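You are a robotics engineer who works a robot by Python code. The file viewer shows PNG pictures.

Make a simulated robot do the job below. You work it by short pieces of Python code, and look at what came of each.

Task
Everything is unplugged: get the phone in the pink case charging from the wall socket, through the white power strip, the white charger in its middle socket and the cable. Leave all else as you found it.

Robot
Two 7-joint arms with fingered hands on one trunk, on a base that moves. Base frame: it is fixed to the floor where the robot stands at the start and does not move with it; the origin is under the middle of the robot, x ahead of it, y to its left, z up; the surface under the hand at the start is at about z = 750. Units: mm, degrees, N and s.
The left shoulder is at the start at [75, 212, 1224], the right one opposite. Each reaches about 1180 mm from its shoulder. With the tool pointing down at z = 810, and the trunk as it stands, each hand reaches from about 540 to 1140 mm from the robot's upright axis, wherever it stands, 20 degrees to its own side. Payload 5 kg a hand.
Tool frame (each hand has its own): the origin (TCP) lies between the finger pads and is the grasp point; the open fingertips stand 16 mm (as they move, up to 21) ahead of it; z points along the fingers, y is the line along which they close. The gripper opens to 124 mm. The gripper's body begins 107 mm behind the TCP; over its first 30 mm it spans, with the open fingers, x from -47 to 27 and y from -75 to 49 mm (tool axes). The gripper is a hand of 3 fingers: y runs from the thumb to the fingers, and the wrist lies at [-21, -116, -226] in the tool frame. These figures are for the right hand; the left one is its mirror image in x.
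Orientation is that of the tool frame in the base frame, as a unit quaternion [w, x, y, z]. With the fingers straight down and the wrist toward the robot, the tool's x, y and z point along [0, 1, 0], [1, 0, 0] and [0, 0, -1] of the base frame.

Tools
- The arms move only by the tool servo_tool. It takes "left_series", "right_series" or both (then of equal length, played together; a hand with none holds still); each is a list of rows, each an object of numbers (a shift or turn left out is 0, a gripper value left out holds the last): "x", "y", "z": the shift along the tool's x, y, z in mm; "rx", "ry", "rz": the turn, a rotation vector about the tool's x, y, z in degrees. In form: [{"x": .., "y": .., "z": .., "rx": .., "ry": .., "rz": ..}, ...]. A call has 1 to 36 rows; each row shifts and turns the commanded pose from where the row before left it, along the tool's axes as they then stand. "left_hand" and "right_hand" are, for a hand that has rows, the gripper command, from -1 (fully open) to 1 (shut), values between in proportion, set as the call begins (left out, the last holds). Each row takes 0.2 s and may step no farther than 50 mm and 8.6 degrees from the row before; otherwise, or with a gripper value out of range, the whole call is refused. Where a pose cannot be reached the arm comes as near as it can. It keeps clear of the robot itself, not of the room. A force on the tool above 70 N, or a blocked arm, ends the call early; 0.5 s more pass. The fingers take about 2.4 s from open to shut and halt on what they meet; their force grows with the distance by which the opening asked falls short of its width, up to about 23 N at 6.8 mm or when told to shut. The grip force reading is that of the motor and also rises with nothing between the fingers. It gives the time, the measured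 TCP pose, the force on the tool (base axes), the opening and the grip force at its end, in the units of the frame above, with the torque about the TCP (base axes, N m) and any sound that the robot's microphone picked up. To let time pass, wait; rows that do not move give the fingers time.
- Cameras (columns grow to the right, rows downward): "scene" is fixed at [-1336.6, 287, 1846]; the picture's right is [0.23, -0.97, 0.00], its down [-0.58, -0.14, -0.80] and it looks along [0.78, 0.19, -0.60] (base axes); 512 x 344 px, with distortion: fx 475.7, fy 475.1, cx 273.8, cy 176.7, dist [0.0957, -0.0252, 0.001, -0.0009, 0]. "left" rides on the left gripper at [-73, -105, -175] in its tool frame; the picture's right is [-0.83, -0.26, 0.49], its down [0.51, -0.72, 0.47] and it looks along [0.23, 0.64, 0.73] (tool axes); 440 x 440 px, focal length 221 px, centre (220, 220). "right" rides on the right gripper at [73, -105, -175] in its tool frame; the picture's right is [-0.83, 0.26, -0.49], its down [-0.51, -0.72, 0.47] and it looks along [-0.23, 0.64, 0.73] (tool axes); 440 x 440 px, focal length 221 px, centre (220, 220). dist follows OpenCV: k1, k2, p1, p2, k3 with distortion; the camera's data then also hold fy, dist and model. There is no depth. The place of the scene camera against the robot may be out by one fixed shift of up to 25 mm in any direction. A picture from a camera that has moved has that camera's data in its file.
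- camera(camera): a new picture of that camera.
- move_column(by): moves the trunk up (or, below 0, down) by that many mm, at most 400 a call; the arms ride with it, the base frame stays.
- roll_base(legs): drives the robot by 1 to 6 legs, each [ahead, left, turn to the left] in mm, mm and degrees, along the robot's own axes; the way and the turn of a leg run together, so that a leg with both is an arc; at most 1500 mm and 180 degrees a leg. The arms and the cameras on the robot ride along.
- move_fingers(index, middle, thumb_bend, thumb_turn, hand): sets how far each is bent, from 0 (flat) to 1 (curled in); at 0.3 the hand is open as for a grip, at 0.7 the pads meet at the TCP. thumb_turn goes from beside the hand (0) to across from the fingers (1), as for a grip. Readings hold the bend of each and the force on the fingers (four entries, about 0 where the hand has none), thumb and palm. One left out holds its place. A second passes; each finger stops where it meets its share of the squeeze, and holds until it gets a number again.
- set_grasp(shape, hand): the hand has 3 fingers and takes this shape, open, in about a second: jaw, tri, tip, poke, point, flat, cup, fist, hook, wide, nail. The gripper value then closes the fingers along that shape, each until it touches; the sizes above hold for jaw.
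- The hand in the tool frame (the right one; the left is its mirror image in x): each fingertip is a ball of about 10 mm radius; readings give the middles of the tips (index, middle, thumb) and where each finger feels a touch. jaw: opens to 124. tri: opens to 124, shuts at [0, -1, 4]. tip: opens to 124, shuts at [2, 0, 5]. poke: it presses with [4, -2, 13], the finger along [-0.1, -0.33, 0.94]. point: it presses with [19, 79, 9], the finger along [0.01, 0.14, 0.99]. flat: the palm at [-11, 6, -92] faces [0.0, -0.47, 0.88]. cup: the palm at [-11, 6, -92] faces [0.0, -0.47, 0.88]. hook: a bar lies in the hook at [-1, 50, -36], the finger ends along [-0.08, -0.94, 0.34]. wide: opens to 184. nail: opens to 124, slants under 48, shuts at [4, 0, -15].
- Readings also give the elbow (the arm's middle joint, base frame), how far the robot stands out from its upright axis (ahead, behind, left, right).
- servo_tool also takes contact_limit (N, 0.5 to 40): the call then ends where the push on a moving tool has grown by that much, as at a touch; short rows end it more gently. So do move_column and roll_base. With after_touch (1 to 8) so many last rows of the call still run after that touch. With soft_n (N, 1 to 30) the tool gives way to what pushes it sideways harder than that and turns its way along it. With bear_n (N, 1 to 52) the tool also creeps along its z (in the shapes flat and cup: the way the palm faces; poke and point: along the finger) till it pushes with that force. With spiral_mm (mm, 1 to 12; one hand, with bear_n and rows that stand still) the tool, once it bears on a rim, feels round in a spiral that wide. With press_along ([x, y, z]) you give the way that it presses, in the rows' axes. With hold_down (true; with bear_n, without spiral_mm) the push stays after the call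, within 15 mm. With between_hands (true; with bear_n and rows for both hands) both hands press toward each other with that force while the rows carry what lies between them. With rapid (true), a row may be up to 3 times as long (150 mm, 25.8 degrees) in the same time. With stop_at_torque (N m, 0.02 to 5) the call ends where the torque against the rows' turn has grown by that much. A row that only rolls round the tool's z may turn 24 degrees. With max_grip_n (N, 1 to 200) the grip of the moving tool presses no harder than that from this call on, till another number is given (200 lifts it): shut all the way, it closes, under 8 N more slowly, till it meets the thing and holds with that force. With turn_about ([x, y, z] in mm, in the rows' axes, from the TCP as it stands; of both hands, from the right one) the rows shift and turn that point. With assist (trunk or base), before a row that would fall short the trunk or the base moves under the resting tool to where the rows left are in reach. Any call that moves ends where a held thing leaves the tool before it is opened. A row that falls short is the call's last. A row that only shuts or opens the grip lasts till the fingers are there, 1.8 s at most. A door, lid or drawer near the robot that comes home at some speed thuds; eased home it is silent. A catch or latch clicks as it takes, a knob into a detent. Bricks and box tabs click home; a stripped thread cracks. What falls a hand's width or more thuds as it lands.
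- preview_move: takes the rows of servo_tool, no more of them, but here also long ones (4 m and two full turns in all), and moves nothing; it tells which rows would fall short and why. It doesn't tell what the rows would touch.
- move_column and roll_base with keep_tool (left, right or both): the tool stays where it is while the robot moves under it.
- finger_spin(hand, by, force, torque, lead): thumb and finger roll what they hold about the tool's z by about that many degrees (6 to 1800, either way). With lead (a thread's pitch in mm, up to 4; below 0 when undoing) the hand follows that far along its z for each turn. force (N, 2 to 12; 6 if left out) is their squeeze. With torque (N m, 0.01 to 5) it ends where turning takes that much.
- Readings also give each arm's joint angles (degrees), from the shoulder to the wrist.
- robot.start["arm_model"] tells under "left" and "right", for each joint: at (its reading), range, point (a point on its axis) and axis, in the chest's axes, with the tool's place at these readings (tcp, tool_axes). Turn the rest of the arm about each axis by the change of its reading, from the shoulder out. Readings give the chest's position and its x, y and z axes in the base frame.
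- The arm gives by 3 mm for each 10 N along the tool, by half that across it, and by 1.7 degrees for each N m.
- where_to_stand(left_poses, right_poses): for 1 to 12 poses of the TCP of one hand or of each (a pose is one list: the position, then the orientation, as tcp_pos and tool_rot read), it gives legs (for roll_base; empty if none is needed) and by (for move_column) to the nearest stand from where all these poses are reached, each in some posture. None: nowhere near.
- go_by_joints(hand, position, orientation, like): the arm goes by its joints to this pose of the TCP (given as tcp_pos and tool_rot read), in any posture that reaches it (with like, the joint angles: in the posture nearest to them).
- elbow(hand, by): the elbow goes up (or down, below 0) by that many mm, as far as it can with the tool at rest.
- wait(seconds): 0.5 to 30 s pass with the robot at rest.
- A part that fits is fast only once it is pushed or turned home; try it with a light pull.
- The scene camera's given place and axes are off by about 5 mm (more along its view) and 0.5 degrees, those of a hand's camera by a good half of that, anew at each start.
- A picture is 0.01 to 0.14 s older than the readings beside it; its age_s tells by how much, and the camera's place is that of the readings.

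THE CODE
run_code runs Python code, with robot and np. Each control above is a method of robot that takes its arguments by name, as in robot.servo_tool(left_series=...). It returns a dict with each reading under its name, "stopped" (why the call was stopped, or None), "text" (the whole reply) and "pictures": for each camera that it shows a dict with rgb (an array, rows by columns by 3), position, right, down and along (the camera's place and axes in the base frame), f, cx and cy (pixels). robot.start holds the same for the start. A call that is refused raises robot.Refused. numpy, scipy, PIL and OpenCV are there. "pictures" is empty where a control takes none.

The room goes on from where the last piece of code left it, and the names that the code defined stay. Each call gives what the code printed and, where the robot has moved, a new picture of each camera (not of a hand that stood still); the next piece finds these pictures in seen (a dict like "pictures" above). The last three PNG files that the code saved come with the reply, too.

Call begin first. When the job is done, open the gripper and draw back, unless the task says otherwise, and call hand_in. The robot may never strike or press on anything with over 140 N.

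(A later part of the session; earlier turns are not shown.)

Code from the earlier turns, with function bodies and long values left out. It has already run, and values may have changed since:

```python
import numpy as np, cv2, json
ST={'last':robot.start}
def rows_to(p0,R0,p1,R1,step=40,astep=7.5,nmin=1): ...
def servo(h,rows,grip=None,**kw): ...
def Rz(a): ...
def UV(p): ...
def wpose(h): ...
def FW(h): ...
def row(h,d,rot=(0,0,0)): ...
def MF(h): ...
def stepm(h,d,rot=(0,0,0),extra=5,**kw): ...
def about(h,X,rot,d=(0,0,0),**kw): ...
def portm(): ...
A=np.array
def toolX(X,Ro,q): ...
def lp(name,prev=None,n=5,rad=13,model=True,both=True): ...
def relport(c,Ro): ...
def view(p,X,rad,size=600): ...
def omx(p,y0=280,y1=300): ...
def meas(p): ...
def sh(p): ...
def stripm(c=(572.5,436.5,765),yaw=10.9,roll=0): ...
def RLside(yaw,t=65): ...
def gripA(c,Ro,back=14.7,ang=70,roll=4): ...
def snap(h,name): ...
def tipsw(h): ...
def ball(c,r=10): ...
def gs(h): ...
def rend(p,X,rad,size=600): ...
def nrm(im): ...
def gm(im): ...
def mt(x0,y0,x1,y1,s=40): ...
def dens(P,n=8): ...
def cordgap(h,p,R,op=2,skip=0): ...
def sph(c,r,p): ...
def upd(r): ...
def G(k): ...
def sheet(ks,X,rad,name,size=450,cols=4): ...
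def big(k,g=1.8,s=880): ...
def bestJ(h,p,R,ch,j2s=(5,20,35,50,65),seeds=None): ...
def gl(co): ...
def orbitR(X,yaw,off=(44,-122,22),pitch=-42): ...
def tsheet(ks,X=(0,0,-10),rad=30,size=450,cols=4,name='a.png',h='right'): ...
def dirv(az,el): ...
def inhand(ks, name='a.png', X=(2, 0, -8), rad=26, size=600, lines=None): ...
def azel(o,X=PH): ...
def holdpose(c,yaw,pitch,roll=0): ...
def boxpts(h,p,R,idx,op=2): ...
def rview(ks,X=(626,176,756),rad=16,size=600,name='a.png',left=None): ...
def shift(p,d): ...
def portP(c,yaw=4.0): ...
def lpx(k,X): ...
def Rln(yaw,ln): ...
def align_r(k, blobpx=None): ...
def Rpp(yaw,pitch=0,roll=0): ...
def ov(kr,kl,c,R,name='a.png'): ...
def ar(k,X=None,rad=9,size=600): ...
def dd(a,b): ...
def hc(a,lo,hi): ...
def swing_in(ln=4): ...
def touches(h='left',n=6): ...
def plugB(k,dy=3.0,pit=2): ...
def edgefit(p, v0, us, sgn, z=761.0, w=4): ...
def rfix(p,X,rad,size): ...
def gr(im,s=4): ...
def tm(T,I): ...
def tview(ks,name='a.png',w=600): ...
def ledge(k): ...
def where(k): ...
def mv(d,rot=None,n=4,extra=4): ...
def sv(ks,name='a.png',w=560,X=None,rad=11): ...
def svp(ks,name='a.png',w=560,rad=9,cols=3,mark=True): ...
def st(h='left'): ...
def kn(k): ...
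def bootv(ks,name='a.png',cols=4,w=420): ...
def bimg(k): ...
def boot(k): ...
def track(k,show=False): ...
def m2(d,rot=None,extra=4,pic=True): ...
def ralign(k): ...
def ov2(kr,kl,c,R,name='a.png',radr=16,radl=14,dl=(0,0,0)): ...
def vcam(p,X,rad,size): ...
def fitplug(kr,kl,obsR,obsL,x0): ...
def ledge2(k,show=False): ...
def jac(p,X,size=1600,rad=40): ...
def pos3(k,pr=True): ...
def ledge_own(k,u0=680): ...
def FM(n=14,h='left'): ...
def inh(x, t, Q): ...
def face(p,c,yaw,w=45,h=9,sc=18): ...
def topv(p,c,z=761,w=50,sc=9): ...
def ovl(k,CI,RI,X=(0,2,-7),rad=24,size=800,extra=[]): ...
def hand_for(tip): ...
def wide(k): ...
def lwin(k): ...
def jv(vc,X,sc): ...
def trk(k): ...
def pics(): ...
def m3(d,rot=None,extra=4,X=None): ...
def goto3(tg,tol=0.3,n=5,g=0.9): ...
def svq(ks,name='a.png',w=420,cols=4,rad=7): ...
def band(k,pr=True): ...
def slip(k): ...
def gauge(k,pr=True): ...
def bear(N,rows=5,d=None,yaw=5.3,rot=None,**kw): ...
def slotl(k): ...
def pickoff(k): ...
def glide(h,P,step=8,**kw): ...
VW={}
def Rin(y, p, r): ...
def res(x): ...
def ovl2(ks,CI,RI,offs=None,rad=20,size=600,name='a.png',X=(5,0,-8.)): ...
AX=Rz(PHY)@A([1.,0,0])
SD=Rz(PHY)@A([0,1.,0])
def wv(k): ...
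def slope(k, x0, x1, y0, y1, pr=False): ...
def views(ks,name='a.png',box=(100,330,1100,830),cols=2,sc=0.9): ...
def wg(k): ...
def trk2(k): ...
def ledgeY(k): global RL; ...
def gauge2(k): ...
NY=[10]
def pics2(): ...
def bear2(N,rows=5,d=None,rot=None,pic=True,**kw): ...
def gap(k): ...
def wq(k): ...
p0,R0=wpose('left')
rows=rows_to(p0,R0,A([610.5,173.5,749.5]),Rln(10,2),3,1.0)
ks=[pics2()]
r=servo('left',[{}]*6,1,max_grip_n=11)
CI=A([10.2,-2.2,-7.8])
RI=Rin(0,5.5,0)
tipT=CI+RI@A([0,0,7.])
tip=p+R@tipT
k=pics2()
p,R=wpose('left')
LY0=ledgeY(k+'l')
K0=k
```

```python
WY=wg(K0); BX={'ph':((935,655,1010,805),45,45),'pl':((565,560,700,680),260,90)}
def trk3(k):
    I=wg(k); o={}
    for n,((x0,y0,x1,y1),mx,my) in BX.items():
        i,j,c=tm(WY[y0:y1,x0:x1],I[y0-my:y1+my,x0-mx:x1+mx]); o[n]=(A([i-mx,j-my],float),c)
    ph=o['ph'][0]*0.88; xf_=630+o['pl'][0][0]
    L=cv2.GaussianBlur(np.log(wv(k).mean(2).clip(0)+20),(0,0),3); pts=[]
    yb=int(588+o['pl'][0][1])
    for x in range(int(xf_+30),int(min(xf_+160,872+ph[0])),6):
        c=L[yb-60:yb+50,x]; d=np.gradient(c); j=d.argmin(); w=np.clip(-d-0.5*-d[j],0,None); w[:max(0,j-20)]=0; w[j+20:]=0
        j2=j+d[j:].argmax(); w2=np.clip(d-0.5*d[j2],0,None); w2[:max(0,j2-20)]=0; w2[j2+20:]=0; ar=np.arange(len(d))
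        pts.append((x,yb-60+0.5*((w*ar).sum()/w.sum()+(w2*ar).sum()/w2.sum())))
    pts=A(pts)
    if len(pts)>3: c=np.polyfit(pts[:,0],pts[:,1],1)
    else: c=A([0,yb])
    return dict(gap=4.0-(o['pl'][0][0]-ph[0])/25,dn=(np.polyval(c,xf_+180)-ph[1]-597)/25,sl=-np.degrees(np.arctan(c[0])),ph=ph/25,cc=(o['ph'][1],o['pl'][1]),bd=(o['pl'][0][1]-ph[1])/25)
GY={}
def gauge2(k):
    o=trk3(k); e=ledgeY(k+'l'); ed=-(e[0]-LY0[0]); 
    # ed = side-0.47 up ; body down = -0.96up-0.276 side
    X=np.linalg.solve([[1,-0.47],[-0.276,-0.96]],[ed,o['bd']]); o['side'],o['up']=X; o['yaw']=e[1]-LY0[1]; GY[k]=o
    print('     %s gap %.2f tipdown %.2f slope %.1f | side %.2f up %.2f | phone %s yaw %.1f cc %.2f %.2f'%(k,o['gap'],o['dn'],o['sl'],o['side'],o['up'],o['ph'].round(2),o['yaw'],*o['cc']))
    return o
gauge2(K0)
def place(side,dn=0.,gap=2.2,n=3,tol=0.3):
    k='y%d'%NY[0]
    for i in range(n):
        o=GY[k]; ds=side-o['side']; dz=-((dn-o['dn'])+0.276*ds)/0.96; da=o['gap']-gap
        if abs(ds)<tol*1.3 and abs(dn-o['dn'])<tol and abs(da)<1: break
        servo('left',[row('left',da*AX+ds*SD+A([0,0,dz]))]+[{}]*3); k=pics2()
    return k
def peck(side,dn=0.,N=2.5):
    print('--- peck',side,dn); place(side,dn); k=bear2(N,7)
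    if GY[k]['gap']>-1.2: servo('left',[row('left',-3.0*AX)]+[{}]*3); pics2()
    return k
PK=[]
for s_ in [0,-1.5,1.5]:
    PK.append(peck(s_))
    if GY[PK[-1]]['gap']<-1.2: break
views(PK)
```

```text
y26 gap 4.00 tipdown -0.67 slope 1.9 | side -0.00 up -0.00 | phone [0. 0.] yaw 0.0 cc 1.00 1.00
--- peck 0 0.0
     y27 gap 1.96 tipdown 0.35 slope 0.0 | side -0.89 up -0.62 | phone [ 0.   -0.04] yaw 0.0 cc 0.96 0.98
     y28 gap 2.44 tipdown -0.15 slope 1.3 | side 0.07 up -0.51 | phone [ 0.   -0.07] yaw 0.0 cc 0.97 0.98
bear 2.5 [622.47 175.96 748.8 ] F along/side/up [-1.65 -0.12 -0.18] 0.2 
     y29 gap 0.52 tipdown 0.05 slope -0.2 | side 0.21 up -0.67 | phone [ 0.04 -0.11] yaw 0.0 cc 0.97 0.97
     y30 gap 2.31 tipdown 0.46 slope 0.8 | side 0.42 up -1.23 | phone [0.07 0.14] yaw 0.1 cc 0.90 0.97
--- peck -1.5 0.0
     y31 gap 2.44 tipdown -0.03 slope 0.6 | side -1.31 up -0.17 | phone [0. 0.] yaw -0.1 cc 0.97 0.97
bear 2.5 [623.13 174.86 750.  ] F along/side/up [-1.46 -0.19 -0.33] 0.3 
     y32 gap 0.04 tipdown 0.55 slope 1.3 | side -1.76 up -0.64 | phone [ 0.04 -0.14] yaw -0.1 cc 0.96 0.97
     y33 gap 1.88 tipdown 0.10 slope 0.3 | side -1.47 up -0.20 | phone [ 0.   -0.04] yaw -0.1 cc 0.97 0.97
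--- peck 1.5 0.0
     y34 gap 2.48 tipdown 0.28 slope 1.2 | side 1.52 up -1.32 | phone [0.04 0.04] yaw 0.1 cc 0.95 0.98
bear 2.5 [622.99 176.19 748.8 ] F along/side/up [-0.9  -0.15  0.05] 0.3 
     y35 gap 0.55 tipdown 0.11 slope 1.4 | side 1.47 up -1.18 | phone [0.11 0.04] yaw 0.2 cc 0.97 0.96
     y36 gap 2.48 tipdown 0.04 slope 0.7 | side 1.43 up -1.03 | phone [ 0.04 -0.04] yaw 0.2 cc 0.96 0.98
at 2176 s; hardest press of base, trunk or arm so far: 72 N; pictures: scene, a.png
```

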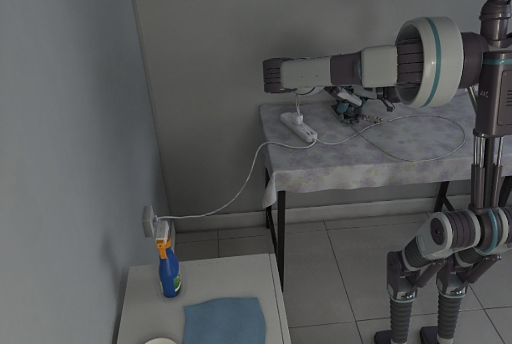

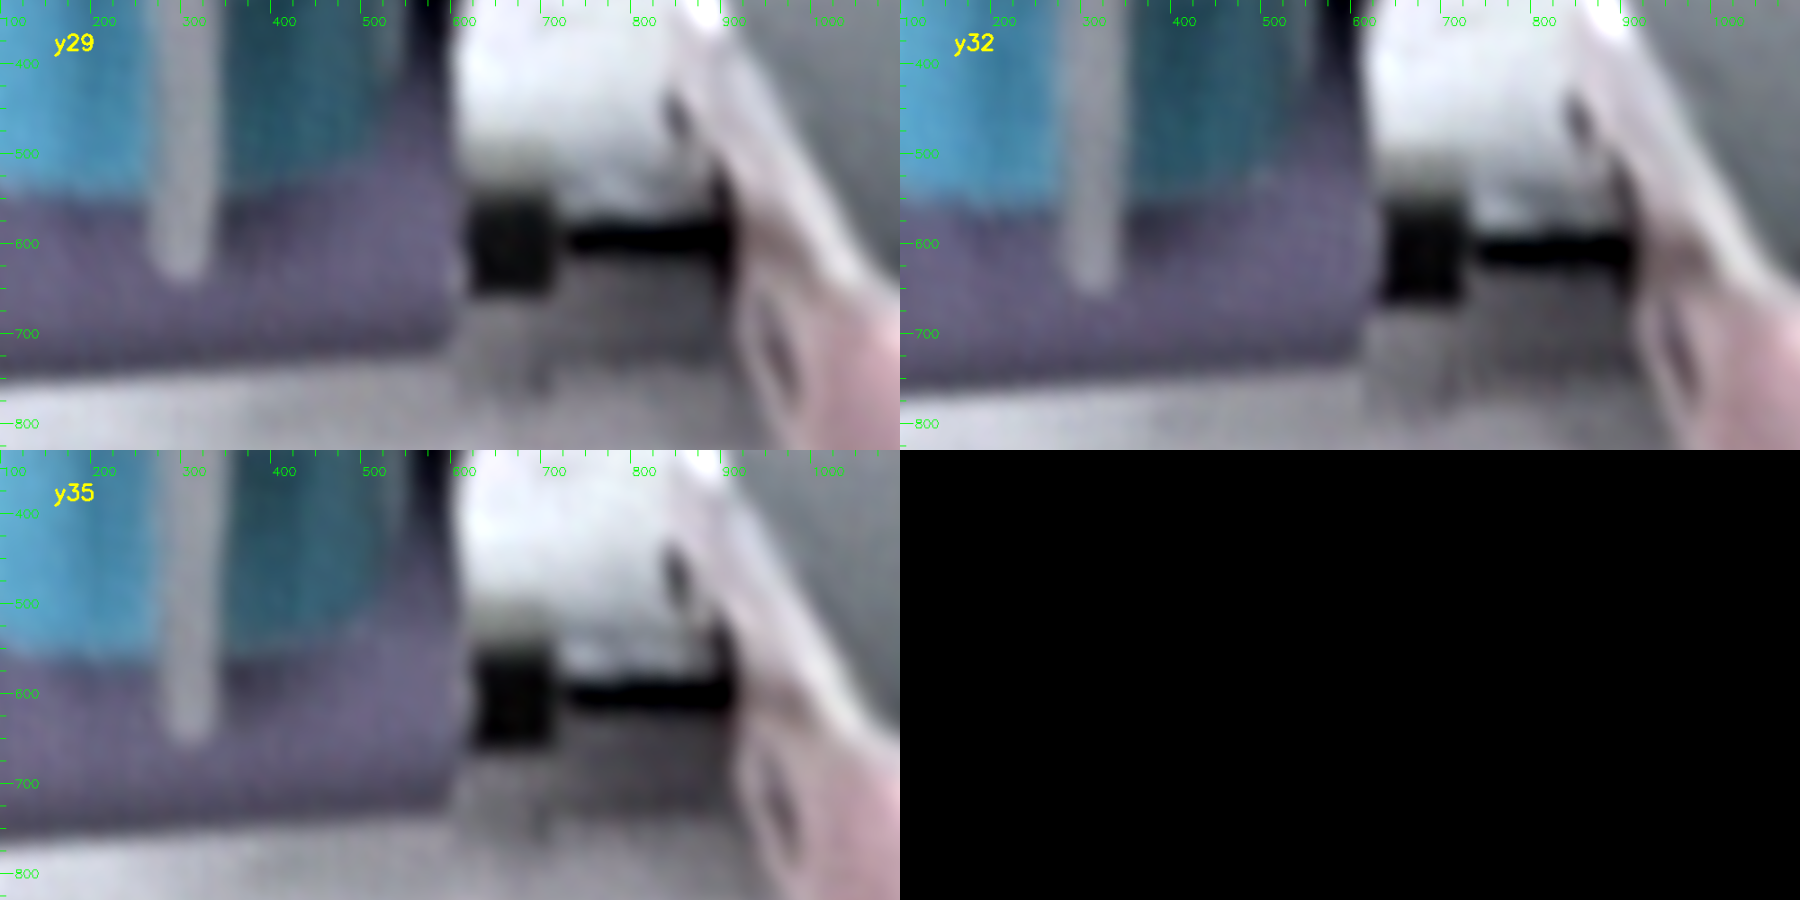

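```python
import io,contextlib
MAP=[]
def qpeck(side,dn,N=3):
    with contextlib.redirect_stdout(io.StringIO()):
        k0=place(side,dn); k=bear2(N,8); F=MF('left')
        if GY[k]['gap']>-1.2: servo('left',[row('left',-3.0*AX)]+[{}]*3); pics2()
    a,o=GY[k0],GY[k]; MAP.append((k0,k))
    print('%s aim %.1f %.1f | before side %.2f dn %.2f | after side %.2f dn %.2f up %.2f slope %.1f GAP %.2f | F %s ph %s'%(k,side,dn,a['side'],a['dn'],o['side'],o['dn'],o['up'],o['sl'],o['gap']-0.1*o['side'],A([F@AX,F@SD,F[2]]).round(1),o['ph'].round(2)))
    return k
PK=[]
for s_,d_ in [(3,0),(4.5,0),(-3,0),(-4.5,0),(-3,-0.8),(-1.5,-0.8),(0,-0.8),(1.5,-0.8)]:
    PK.append(qpeck(s_,d_))
    if GY[PK[-1]]['gap']<-1.2: break
views(PK,box=(500,400,1050,800),cols=4,sc=0.8)
```

```text
y40 aim 3.0 0.0 | before side 3.25 dn 0.16 | after side 3.06 dn 0.03 up -1.64 slope 1.9 GAP 0.35 | F [-2.3  0.   0.1] ph [0.14 0.07]
y43 aim 4.5 0.0 | before side 4.82 dn 0.26 | after side 4.18 dn -0.14 up -2.06 slope 5.0 GAP -0.41 | F [-1.7  0.  -0.1] ph [0.21 0.18]
y48 aim -3.0 0.0 | before side -3.19 dn -0.11 | after side -2.80 dn -0.23 up -0.28 slope 6.7 GAP -0.25 | F [-1.7  0.1  0.1] ph [ 0.35 -1.44]
y53 aim -4.5 0.0 | before side -5.00 dn 1.00 | after side -5.56 dn 1.10 up -0.82 slope 6.8 GAP -0.12 | F [-1.9 -0.1  0.1] ph [ 0.25 -1.44]
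y58 aim -3.0 -0.8 | before side -2.61 dn -1.29 | after side -2.85 dn -1.58 up 1.20 slope 7.0 GAP -0.26 | F [-2.2 -0.1 -0.1] ph [ 0.21 -1.48]
y63 aim -1.5 -0.8 | before side -1.27 dn -0.89 | after side -1.75 dn 0.29 up -0.84 slope 4.5 GAP -0.58 | F [-1.4 -0.1 -0.2] ph [ 0.25 -1.41]
y68 aim 0.0 -0.8 | before side -0.44 dn -0.96 | after side -0.44 dn 0.23 up -0.64 slope 0.2 GAP -0.20 | F [-1.3 -0.2 -0.2] ph [ 0.32 -1.37]
y73 aim 1.5 -0.8 | before side 1.85 dn -0.52 | after side 1.77 dn -0.93 up -0.23 slope 2.0 GAP -0.38 | F [-1.5 -0.1 -0.1] ph [ 0.28 -1.41]
at 2226 s; hardest press of base, trunk or arm so far: 72 N; pictures: scene, left, a.png
```

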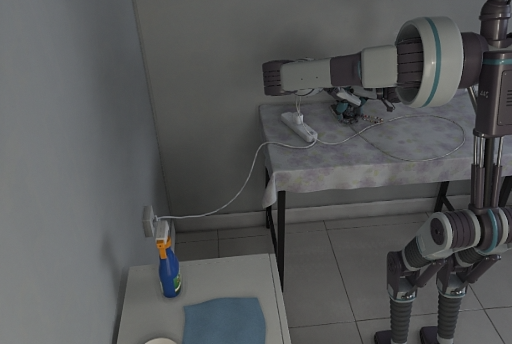

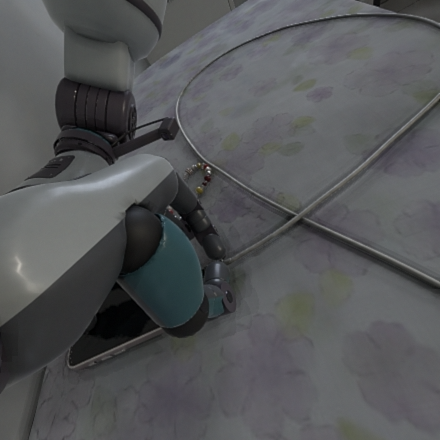

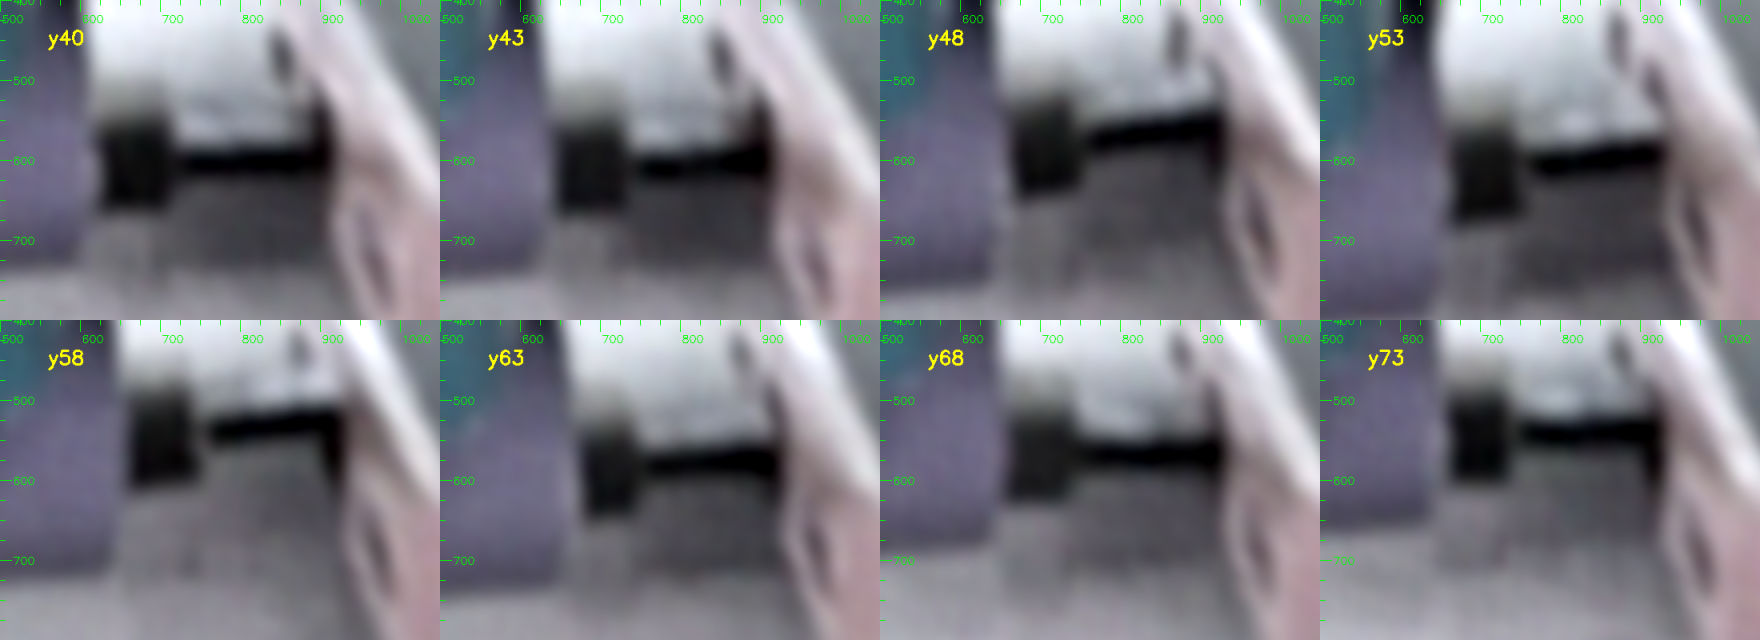

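```python
for i in range(40,NY[0]+1):
    o=GY['y%d'%i]; print(i,'gap %.2f dn %.2f sl %.1f side %.2f up %.2f ph %s yaw %.1f'%(o['gap'],o['dn'],o['sl'],o['side'],o['up'],o['ph'].round(2),o['yaw']),VW['y%d'%i][0])
print(wpose('right')[0],FW('right'),tipsw('right'),ST['last']['right_touch'],UV(G('y%d'%NY[0])['position']))
views(['y62','y63','y64','y67','y68','y69','y72','y73'],box=(500,400,1050,800),cols=4,sc=0.8)
```

```text
40 gap 0.66 dn 0.03 sl 1.9 side 3.06 up -1.64 ph [0.14 0.07] yaw 0.1 [621.88 178.1  747.6 ]
41 gap 2.52 dn -0.05 sl 0.9 side 3.25 up -1.48 ph [0.04 0.  ] yaw 0.2 [620.3  178.15 748.6 ]
42 gap 2.23 dn 0.26 sl 1.3 side 4.82 up -2.30 ph [0.11 0.25] yaw 0.2 [619.4 180.3 747.6]
43 gap 0.01 dn -0.14 sl 5.0 side 4.18 up -2.06 ph [0.21 0.18] yaw 0.3 [622.26 179.98 748.4 ]
44 gap 2.50 dn -1.85 sl 7.4 side 2.48 up -0.13 ph [ 0.18 -1.2 ] yaw -0.6 [619.54 179.82 748.2 ]
45 gap 2.06 dn 0.15 sl 7.3 side -3.72 up -0.45 ph [ 0.18 -1.02] yaw -1.0 [620.74 174.15 747.5 ]
46 gap 1.77 dn 1.01 sl 6.6 side -3.04 up -1.41 ph [ 0.25 -0.95] yaw -0.8 [621.32 175.43 747.  ]
47 gap 2.69 dn -0.11 sl 6.9 side -3.19 up -0.28 ph [ 0.21 -0.99] yaw -0.9 [619.92 174.24 747.3 ]
48 gap -0.53 dn -0.23 sl 6.7 side -2.80 up -0.28 ph [ 0.35 -1.44] yaw -0.8 [622.59 176.56 747.9 ]
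49 gap 1.08 dn 0.16 sl 6.3 side -3.29 up -0.46 ph [ 0.32 -1.23] yaw -0.9 [622.03 175.06 747.5 ]
50 gap 3.55 dn -0.11 sl 7.2 side -4.45 up 0.09 ph [ 0.35 -0.99] yaw -1.4 [620.5  173.81 747.4 ]
51 gap 1.19 dn -0.11 sl 6.5 side -4.35 up 0.10 ph [ 0.39 -0.99] yaw -1.4 [622.14 174.48 748.9 ]
52 gap 1.87 dn 1.00 sl 6.8 side -5.00 up -0.92 ph [ 0.39 -1.02] yaw -1.4 [621.45 173.78 747.2 ]
53 gap -0.67 dn 1.10 sl 6.8 side -5.56 up -0.82 ph [ 0.25 -1.44] yaw -1.8 [624.34 174.09 748.2 ]
54 gap 0.21 dn 0.82 sl 5.9 side -5.58 up -0.46 ph [ 0.21 -1.27] yaw -1.9 [624.04 173.56 746.3 ]
55 gap 2.93 dn 0.01 sl 6.1 side -2.12 up -0.62 ph [ 0.25 -1.3 ] yaw -0.9 [619.24 175.88 748.5 ]
56 gap 2.73 dn -1.14 sl 6.8 side -2.79 up 0.72 ph [ 0.21 -1.48] yaw -1.1 [620.18 175.53 749.5 ]
57 gap 1.37 dn -1.29 sl 6.8 side -2.61 up 0.84 ph [ 0.25 -1.55] yaw -1.0 [622.14 175.34 749.6 ]
58 gap -0.55 dn -1.58 sl 7.0 side -2.85 up 1.20 ph [ 0.21 -1.48] yaw -1.3 [623.89 176.61 749.6 ]
59 gap 1.03 dn -1.33 sl 6.5 side -2.66 up 0.94 ph [ 0.11 -1.51] yaw -1.2 [621.19 175.37 749.8 ]
60 gap 2.06 dn -0.48 sl 5.7 side -1.53 up -0.27 ph [ 0.14 -1.48] yaw -1.0 [621.1  176.58 748.  ]
61 gap 3.26 dn -0.72 sl 6.7 side -1.57 up -0.02 ph [ 0.18 -1.41] yaw -0.9 [619.59 176.82 747.7 ]
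62 gap 2.14 dn -0.89 sl 7.3 side -1.27 up -0.02 ph [ 0.18 -1.41] yaw -1.0 [620.67 176.84 749.1 ]
63 gap -0.75 dn 0.29 sl 4.5 side -1.75 up -0.84 ph [ 0.25 -1.41] yaw -1.1 [625.21 178.14 748.3 ]
64 gap 1.78 dn -0.16 sl 5.0 side -2.16 up -0.27 ph [ 0.18 -1.34] yaw -1.1 [621.68 176.68 749.  ]
65 gap 2.27 dn -0.70 sl 5.5 side 0.76 up -0.61 ph [ 0.11 -1.34] yaw -1.0 [620.6  179.53 749.  ]
66 gap 1.90 dn 0.30 sl 2.9 side 0.22 up -1.23 ph [ 0.18 -1.48] yaw -0.9 [620.75 179.06 749.1 ]
67 gap 1.94 dn -0.96 sl 3.5 side -0.44 up 0.29 ph [ 0.14 -1.44] yaw -1.0 [621.3  178.53 750.7 ]
68 gap -0.24 dn 0.23 sl 0.2 side -0.44 up -0.64 ph [ 0.32 -1.37] yaw -1.0 [623.31 179.92 749.9 ]
69 gap 1.41 dn 0.06 sl 1.2 side -0.49 up -0.54 ph [ 0.25 -1.34] yaw -0.9 [621.82 179.08 749.7 ]
70 gap 2.05 dn -1.07 sl 0.9 side 0.38 up 0.43 ph [ 0.21 -1.41] yaw -0.9 [620.27 178.91 751.1 ]
71 gap 1.65 dn -0.46 sl 1.7 side 1.79 up -0.69 ph [ 0.21 -1.41] yaw -0.9 [621.49 180.49 750.3 ]
72 gap 2.68 dn -0.52 sl 1.2 side 1.85 up -0.61 ph [ 0.32 -1.23] yaw -0.8 [619.61 180.01 749.7 ]
73 gap -0.20 dn -0.93 sl 2.0 side 1.77 up -0.23 ph [ 0.28 -1.41] yaw -0.9 [622.97 181.32 750.8 ]
74 gap 1.04 dn -0.49 sl 2.2 side 1.61 up -0.72 ph [ 0.28 -1.41] yaw -0.9 [620.67 180.58 748.4 ]
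[765.18 189.89 767.7 ] [-0.36 -1.25 15.5 ] [array([763.04, 199.81, 768.06]), array([780.02, 190.15, 771.82]), array([743.84, 155.09, 797.43])] [[4.7, 1.9, 10.6], [-8.8, -0.1, 10.8], None] [643.64  11.7  800.28]
at 2226 s; hardest press of base, trunk or arm so far: 72 N; pictures: a.png
```

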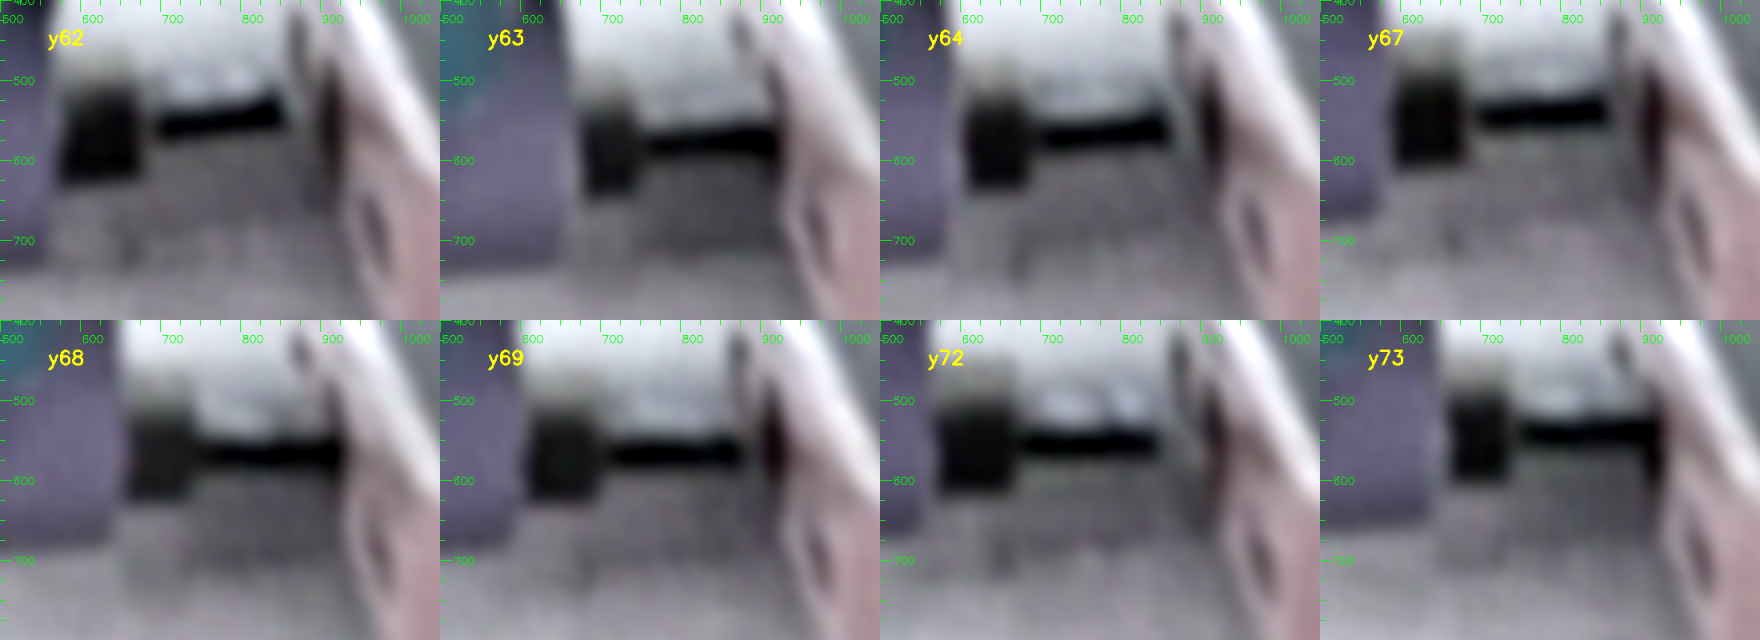

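```python
servo('left',[row('left',-3*AX)]+[{}]*3)
p,R=wpose('right')
r=servo('right',[{}]*14,bear_n=22,press_along=(R.T@A([0,0,-1.])).tolist(),hold_down=True); print(wpose('right')[0],MF('right'),r['stopped'],tipsw('right'),r['right_touch'])
upd(robot.wait(seconds=4)); k1=pics2(); print(wpose('right')[0],MF('right'))
upd(robot.wait(seconds=4)); k2=pics2(); print(wpose('right')[0],MF('right'),ledge_own(k2+'l',690))
views(['y74',k1,k2,'y26'])
```

```text
[765.08 189.61 767.4 ] [-0.57 -0.48 21.34] None [array([764.25, 198.75, 767.51]), array([779.36, 189.53, 772.5 ]), array([743.67, 154.67, 796.93])] [[3.9, 2.8, 9.9], [-8.9, -1.1, 9.7], None]
     y75 gap 4.50 tipdown -2.76 slope 2.2 | side 2.77 up 1.30 | phone [ 0.14 -1.58] yaw -0.5 cc 0.86 0.97
[765.26 189.54 767.7 ] [-0.81 -1.05 21.25]
     y76 gap 4.78 tipdown -3.05 slope 2.5 | side 2.68 up 1.33 | phone [ 0.14 -1.58] yaw -0.4 cc 0.74 0.85
[766.96 189.23 767.4 ] [-0.72 -0.98 21.77] (np.float64(217.27), np.float64(6.04), np.float64(0.09))
at 2239 s; hardest press of base, trunk or arm so far: 72 N; pictures: scene, left, a.png
```

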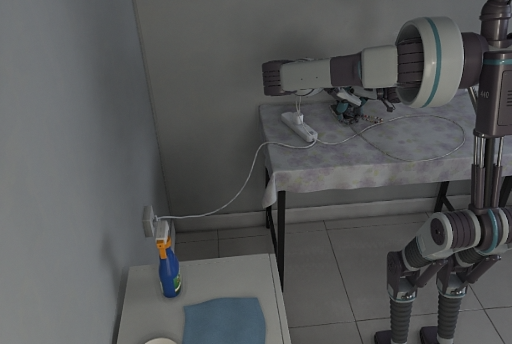

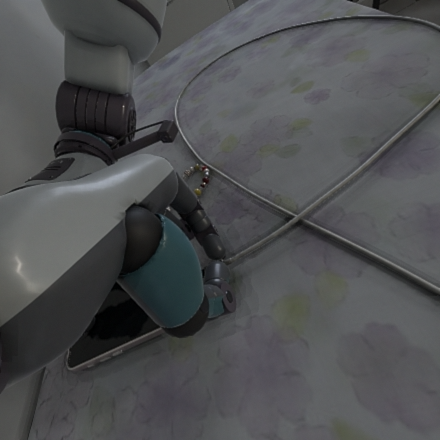

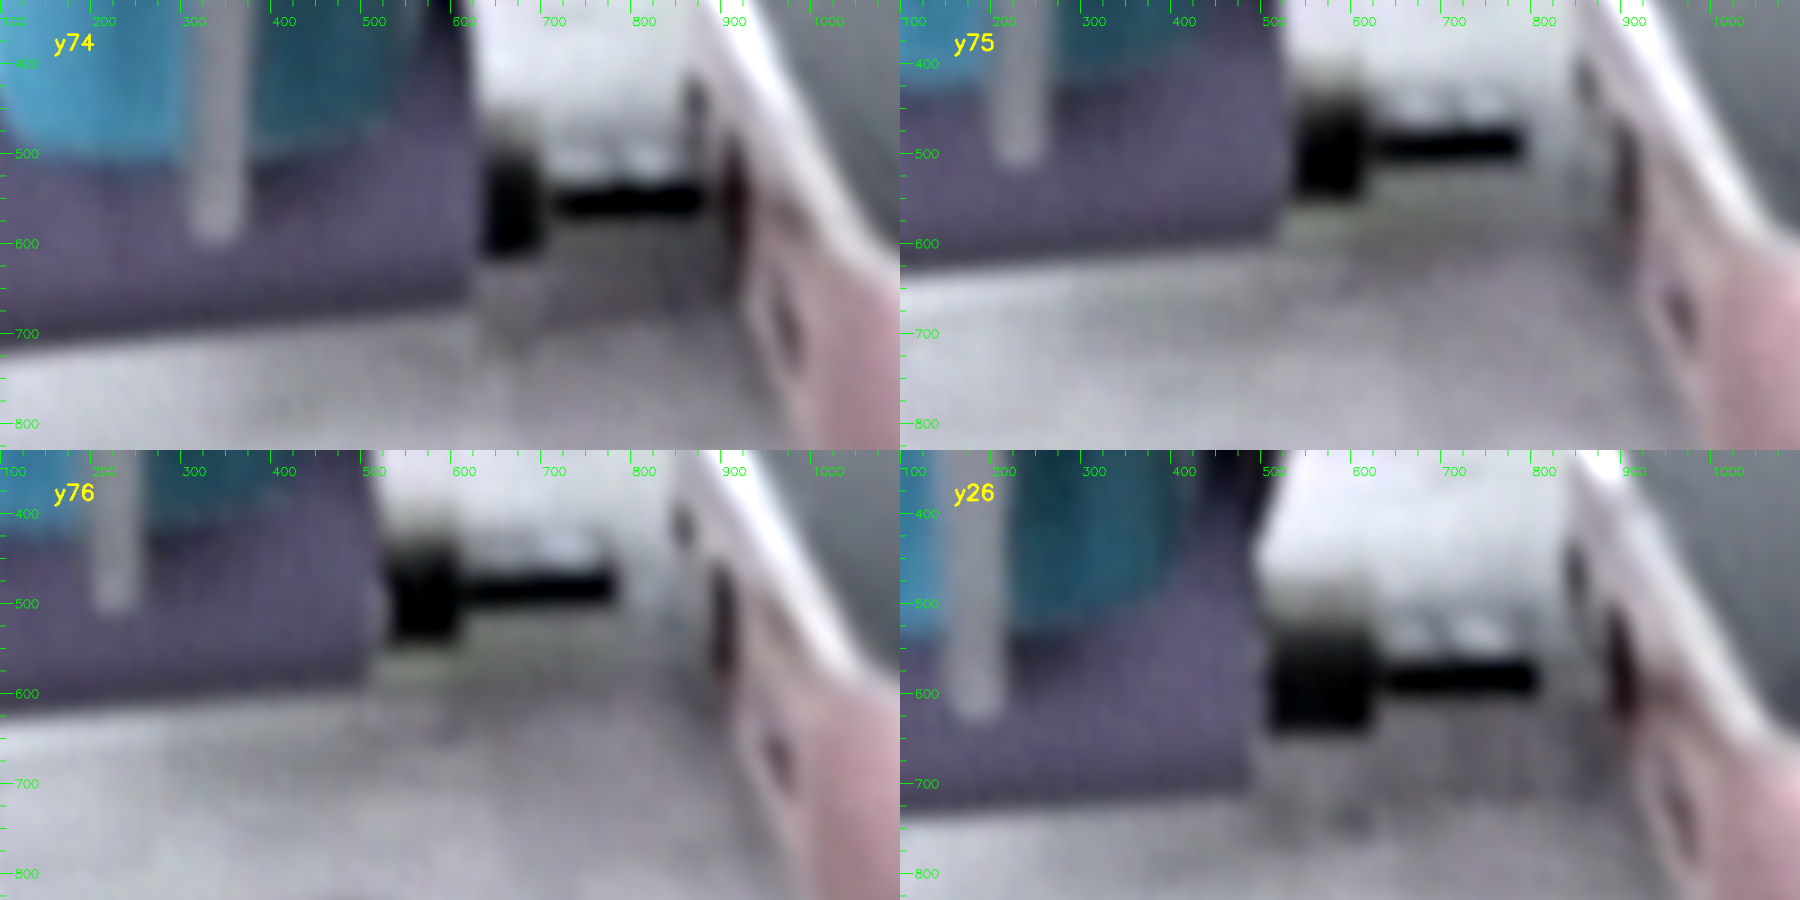

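```python
BX['ph']=((935,655,1010,805),60,100); BX['pl']=((565,560,700,680),300,130)
PHY=6.3; AX=Rz(PHY)@A([1.,0,0]); SD=Rz(PHY)@A([0,1.,0])
gauge2('y76')
k=place(-0.9,0.3,n=4)
ks=[k]
for N in [3,5,7]:
    k=bear2(N,8); ks.append(k)
    if GY[k]['gap']<-1.5: break
views(ks)
```

```text
y76 gap 4.53 tipdown -2.35 slope 2.5 | side 2.51 up 0.98 | phone [-0.07 -2.29] yaw -0.4 cc 0.92 0.97
     y77 gap 1.64 tipdown 0.02 slope 2.5 | side -1.17 up -0.44 | phone [-0.28 -2.46] yaw -0.7 cc 0.90 0.94
bear 3 [623.77 177.72 749.3 ] F along/side/up [-1.78  0.1  -0.31] 0.2 
     y78 gap -0.71 tipdown 0.48 slope 2.5 | side -1.76 up -0.78 | phone [-0.39 -2.68] yaw -0.6 cc 0.92 0.92
bear 5 [625.25 176.53 748.6 ] F along/side/up [-3.99  0.21 -0.22] 0.2 
     y79 gap -1.21 tipdown 0.17 slope 4.9 | side -1.83 up -0.70 | phone [-0.25 -2.22] yaw -0.4 cc 0.89 0.91
bear 7 [627.2  177.19 748.  ] F along/side/up [-5.9  -0.11 -0.14] 0.2 
     y80 gap -1.87 tipdown 0.58 slope 2.8 | side -1.90 up -0.89 | phone [ 0.53 -2.22] yaw -0.2 cc 0.87 0.89
at 2247 s; hardest press of base, trunk or arm so far: 72 N; pictures: scene, left, a.png
```

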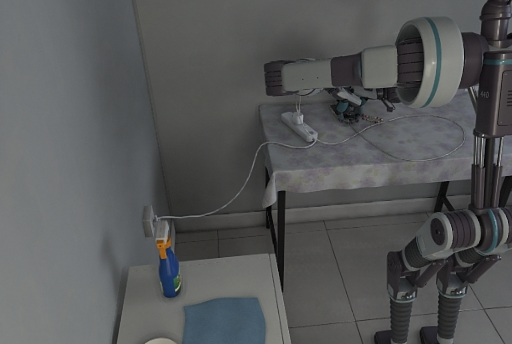

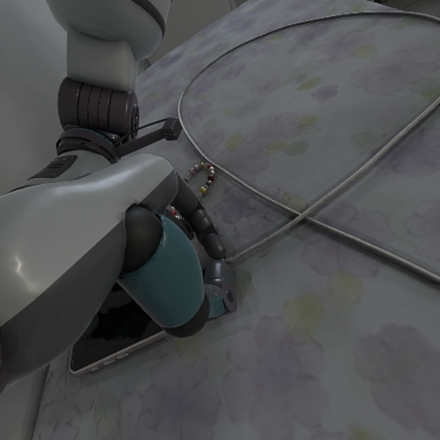

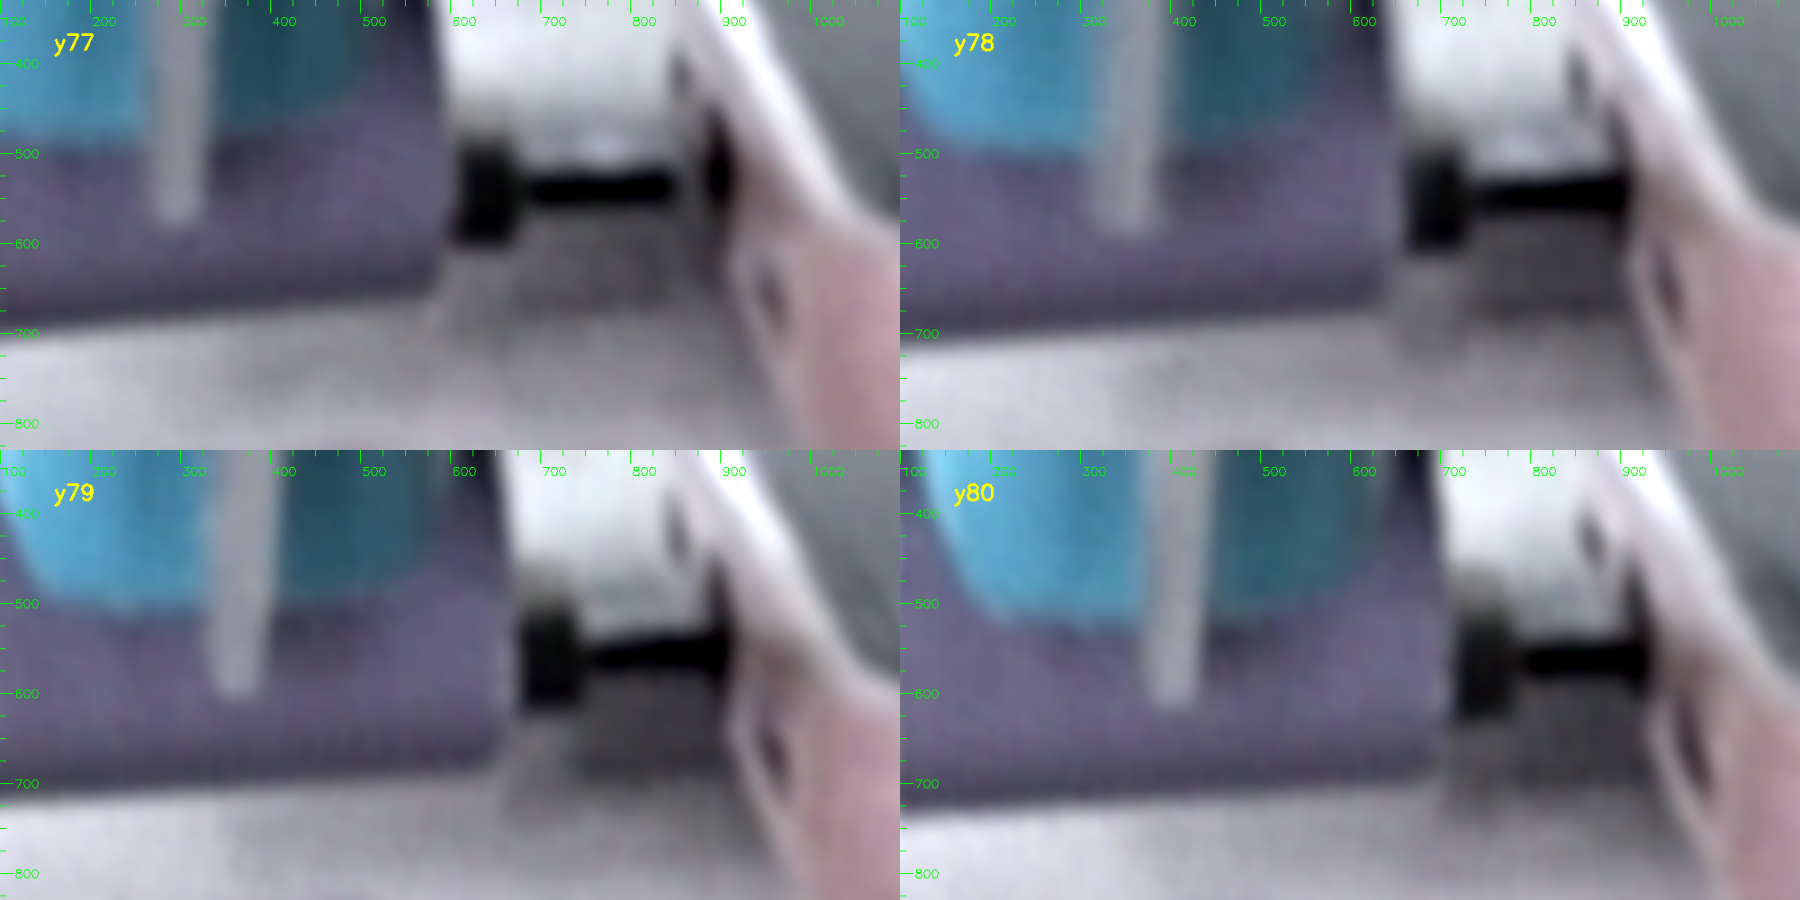

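```python
ks=[]
for N in [7,8,9]:
    k=bear2(N,8); ks.append(k)
    if GY[k]['gap']<-4.5 or GY[k]['cc'][1]<0.8: break
print(ST['last']['left_touch'])
views(['y80']+ks)
```

```text
bear 7 [628.06 176.34 748.5 ] F along/side/up [-6.58 -0.22 -0.39] 0.2 
     y81 gap -1.82 tipdown 0.43 slope 3.6 | side -1.91 up -0.80 | phone [ 0.74 -2.82] yaw -0.2 cc 0.88 0.85
bear 8 [628.34 176.23 749.7 ] F along/side/up [-7.39 -0.01 -0.54] 0.2 
     y82 gap -2.72 tipdown 0.14 slope 3.5 | side -1.34 up -0.61 | phone [ 1.44 -2.08] yaw 0.2 cc 0.84 0.74
[[-1.8, 2.4, -5.9], None, [-1.4, -6.8, -6.6]]
at 2252 s; hardest press of base, trunk or arm so far: 72 N; pictures: scene, a.png
```

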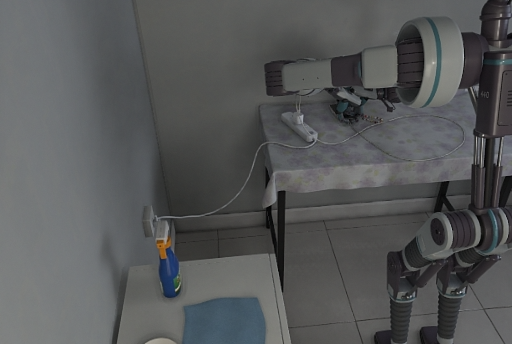

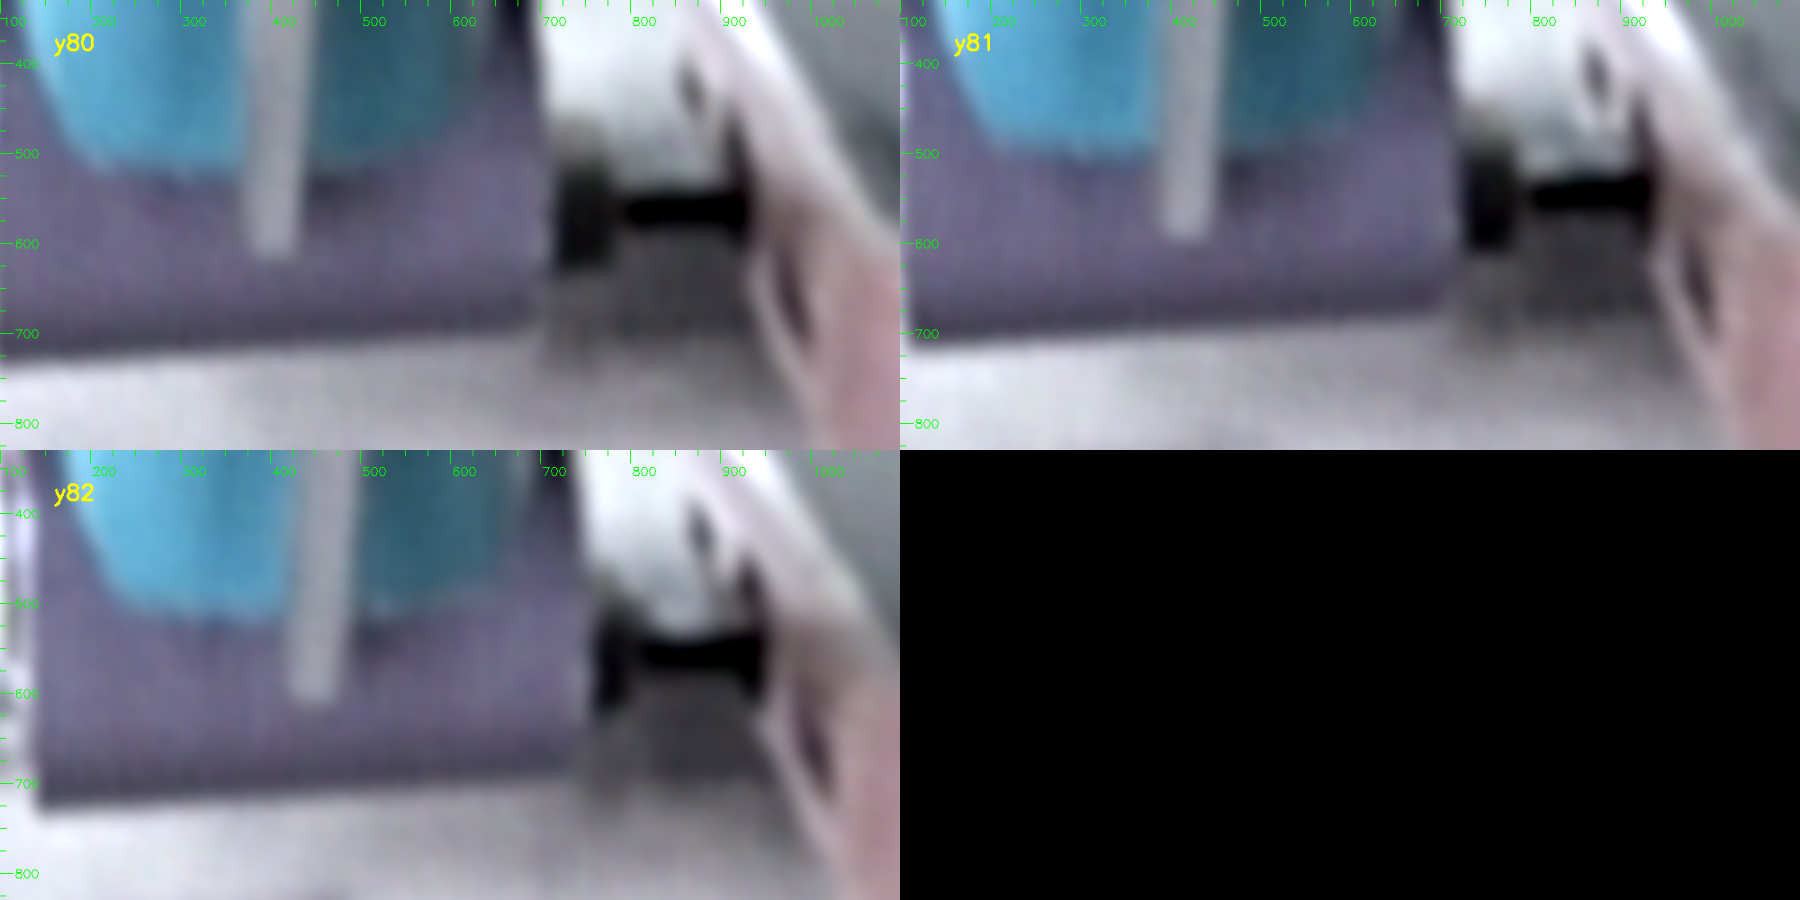

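```python
def vis(k):
    # visible shell length: from the overmould's front (seen below the band) to the rim
    L=cv2.GaussianBlur(np.log(wv(k).mean(2).clip(0)+20),(0,0),3); S=L[480:660,780:960]
    yb=480+int(np.argmin(cv2.GaussianBlur(S,(0,0),5)[:,60:110].mean(1)))
    row_=L[yb-6:yb+7].mean(0); d=np.gradient(row_); xr=880+int(np.argmax(d[880:1060]))
    r2=L[yb+34:yb+48].mean(0); d2=np.gradient(r2); xl=700+int(np.argmax(d2[700:xr-35]))
    print('      %s band y %d overmould front %d rim %d visible %.2f'%(k,yb,xl,xr,(xr-xl)/25)); return (xr-xl)/25
for k in ['y78','y79','y80','y81','y82']: vis(k)
ks=[]
k=bear2(5,6,max_grip_n=14); vis(k); ks.append(k)
for d in [A([0,0,1.]),SD*1.2,A([0,0,-1.]),]:
    k=bear2(6,5,d=[d/2]*2); vis(k); ks.append(k)
print(ST['last']['left_touch'],ST['last']['left_force'] if 'left_force' in ST['last'] else '')
views(ks)
```

```text
y78 band y 546 overmould front 727 rim 906 visible 7.16
      y79 band y 555 overmould front 745 rim 906 visible 6.44
      y80 band y 563 overmould front 779 rim 929 visible 6.00
      y81 band y 546 overmould front 779 rim 933 visible 6.16
      y82 band y 559 overmould front 794 rim 945 visible 6.04
bear 5 [627.96 176.37 750.  ] F along/side/up [-4.98 -0.06 -0.63] 0.2 
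     y83 gap -3.31 tipdown 0.30 slope 6.0 | side -1.38 up -1.02 | phone [ 1.97 -2.68] yaw 0.2 cc 0.87 0.60
      y83 band y 557 overmould front 919 rim 966 visible 1.88
bear 6 [629.48 177.3  749.1 ] F along/side/up [-5.61  0.11 -1.34] 0.2 
     y84 gap -2.44 tipdown 0.29 slope 3.9 | side -1.42 up -0.83 | phone [ 2.04 -2.11] yaw 0.4 cc 0.75 0.68
      y84 band y 563 overmould front 927 rim 967 visible 1.60
bear 6 [627.74 178.06 750.7 ] F along/side/up [-5.79 -0.46 -1.34] 0.2 
     y85 gap -3.01 tipdown 1.00 slope 0.5 | side -1.31 up -1.24 | phone [ 2.11 -3.27] yaw 0.2 cc 0.76 0.68
      y85 band y 543 overmould front 841 rim 976 visible 5.40
bear 6 [628.18 178.1  750.4 ] F along/side/up [-5.6  -0.38 -0.28] 0.2 
     y86 gap -5.71 tipdown -0.26 slope -0.0 | side -0.61 up 0.07 | phone [ 0.81 -1.3 ] yaw 0.2 cc 0.58 0.59
      y86 band y 560 overmould front 943 rim 992 visible 1.96
[[-0.3, 1.9, -7.2], None, [-0.7, -6.9, -6.8]]
at 2260 s; hardest press of base, trunk or arm so far: 72 N; pictures: scene, a.png
```

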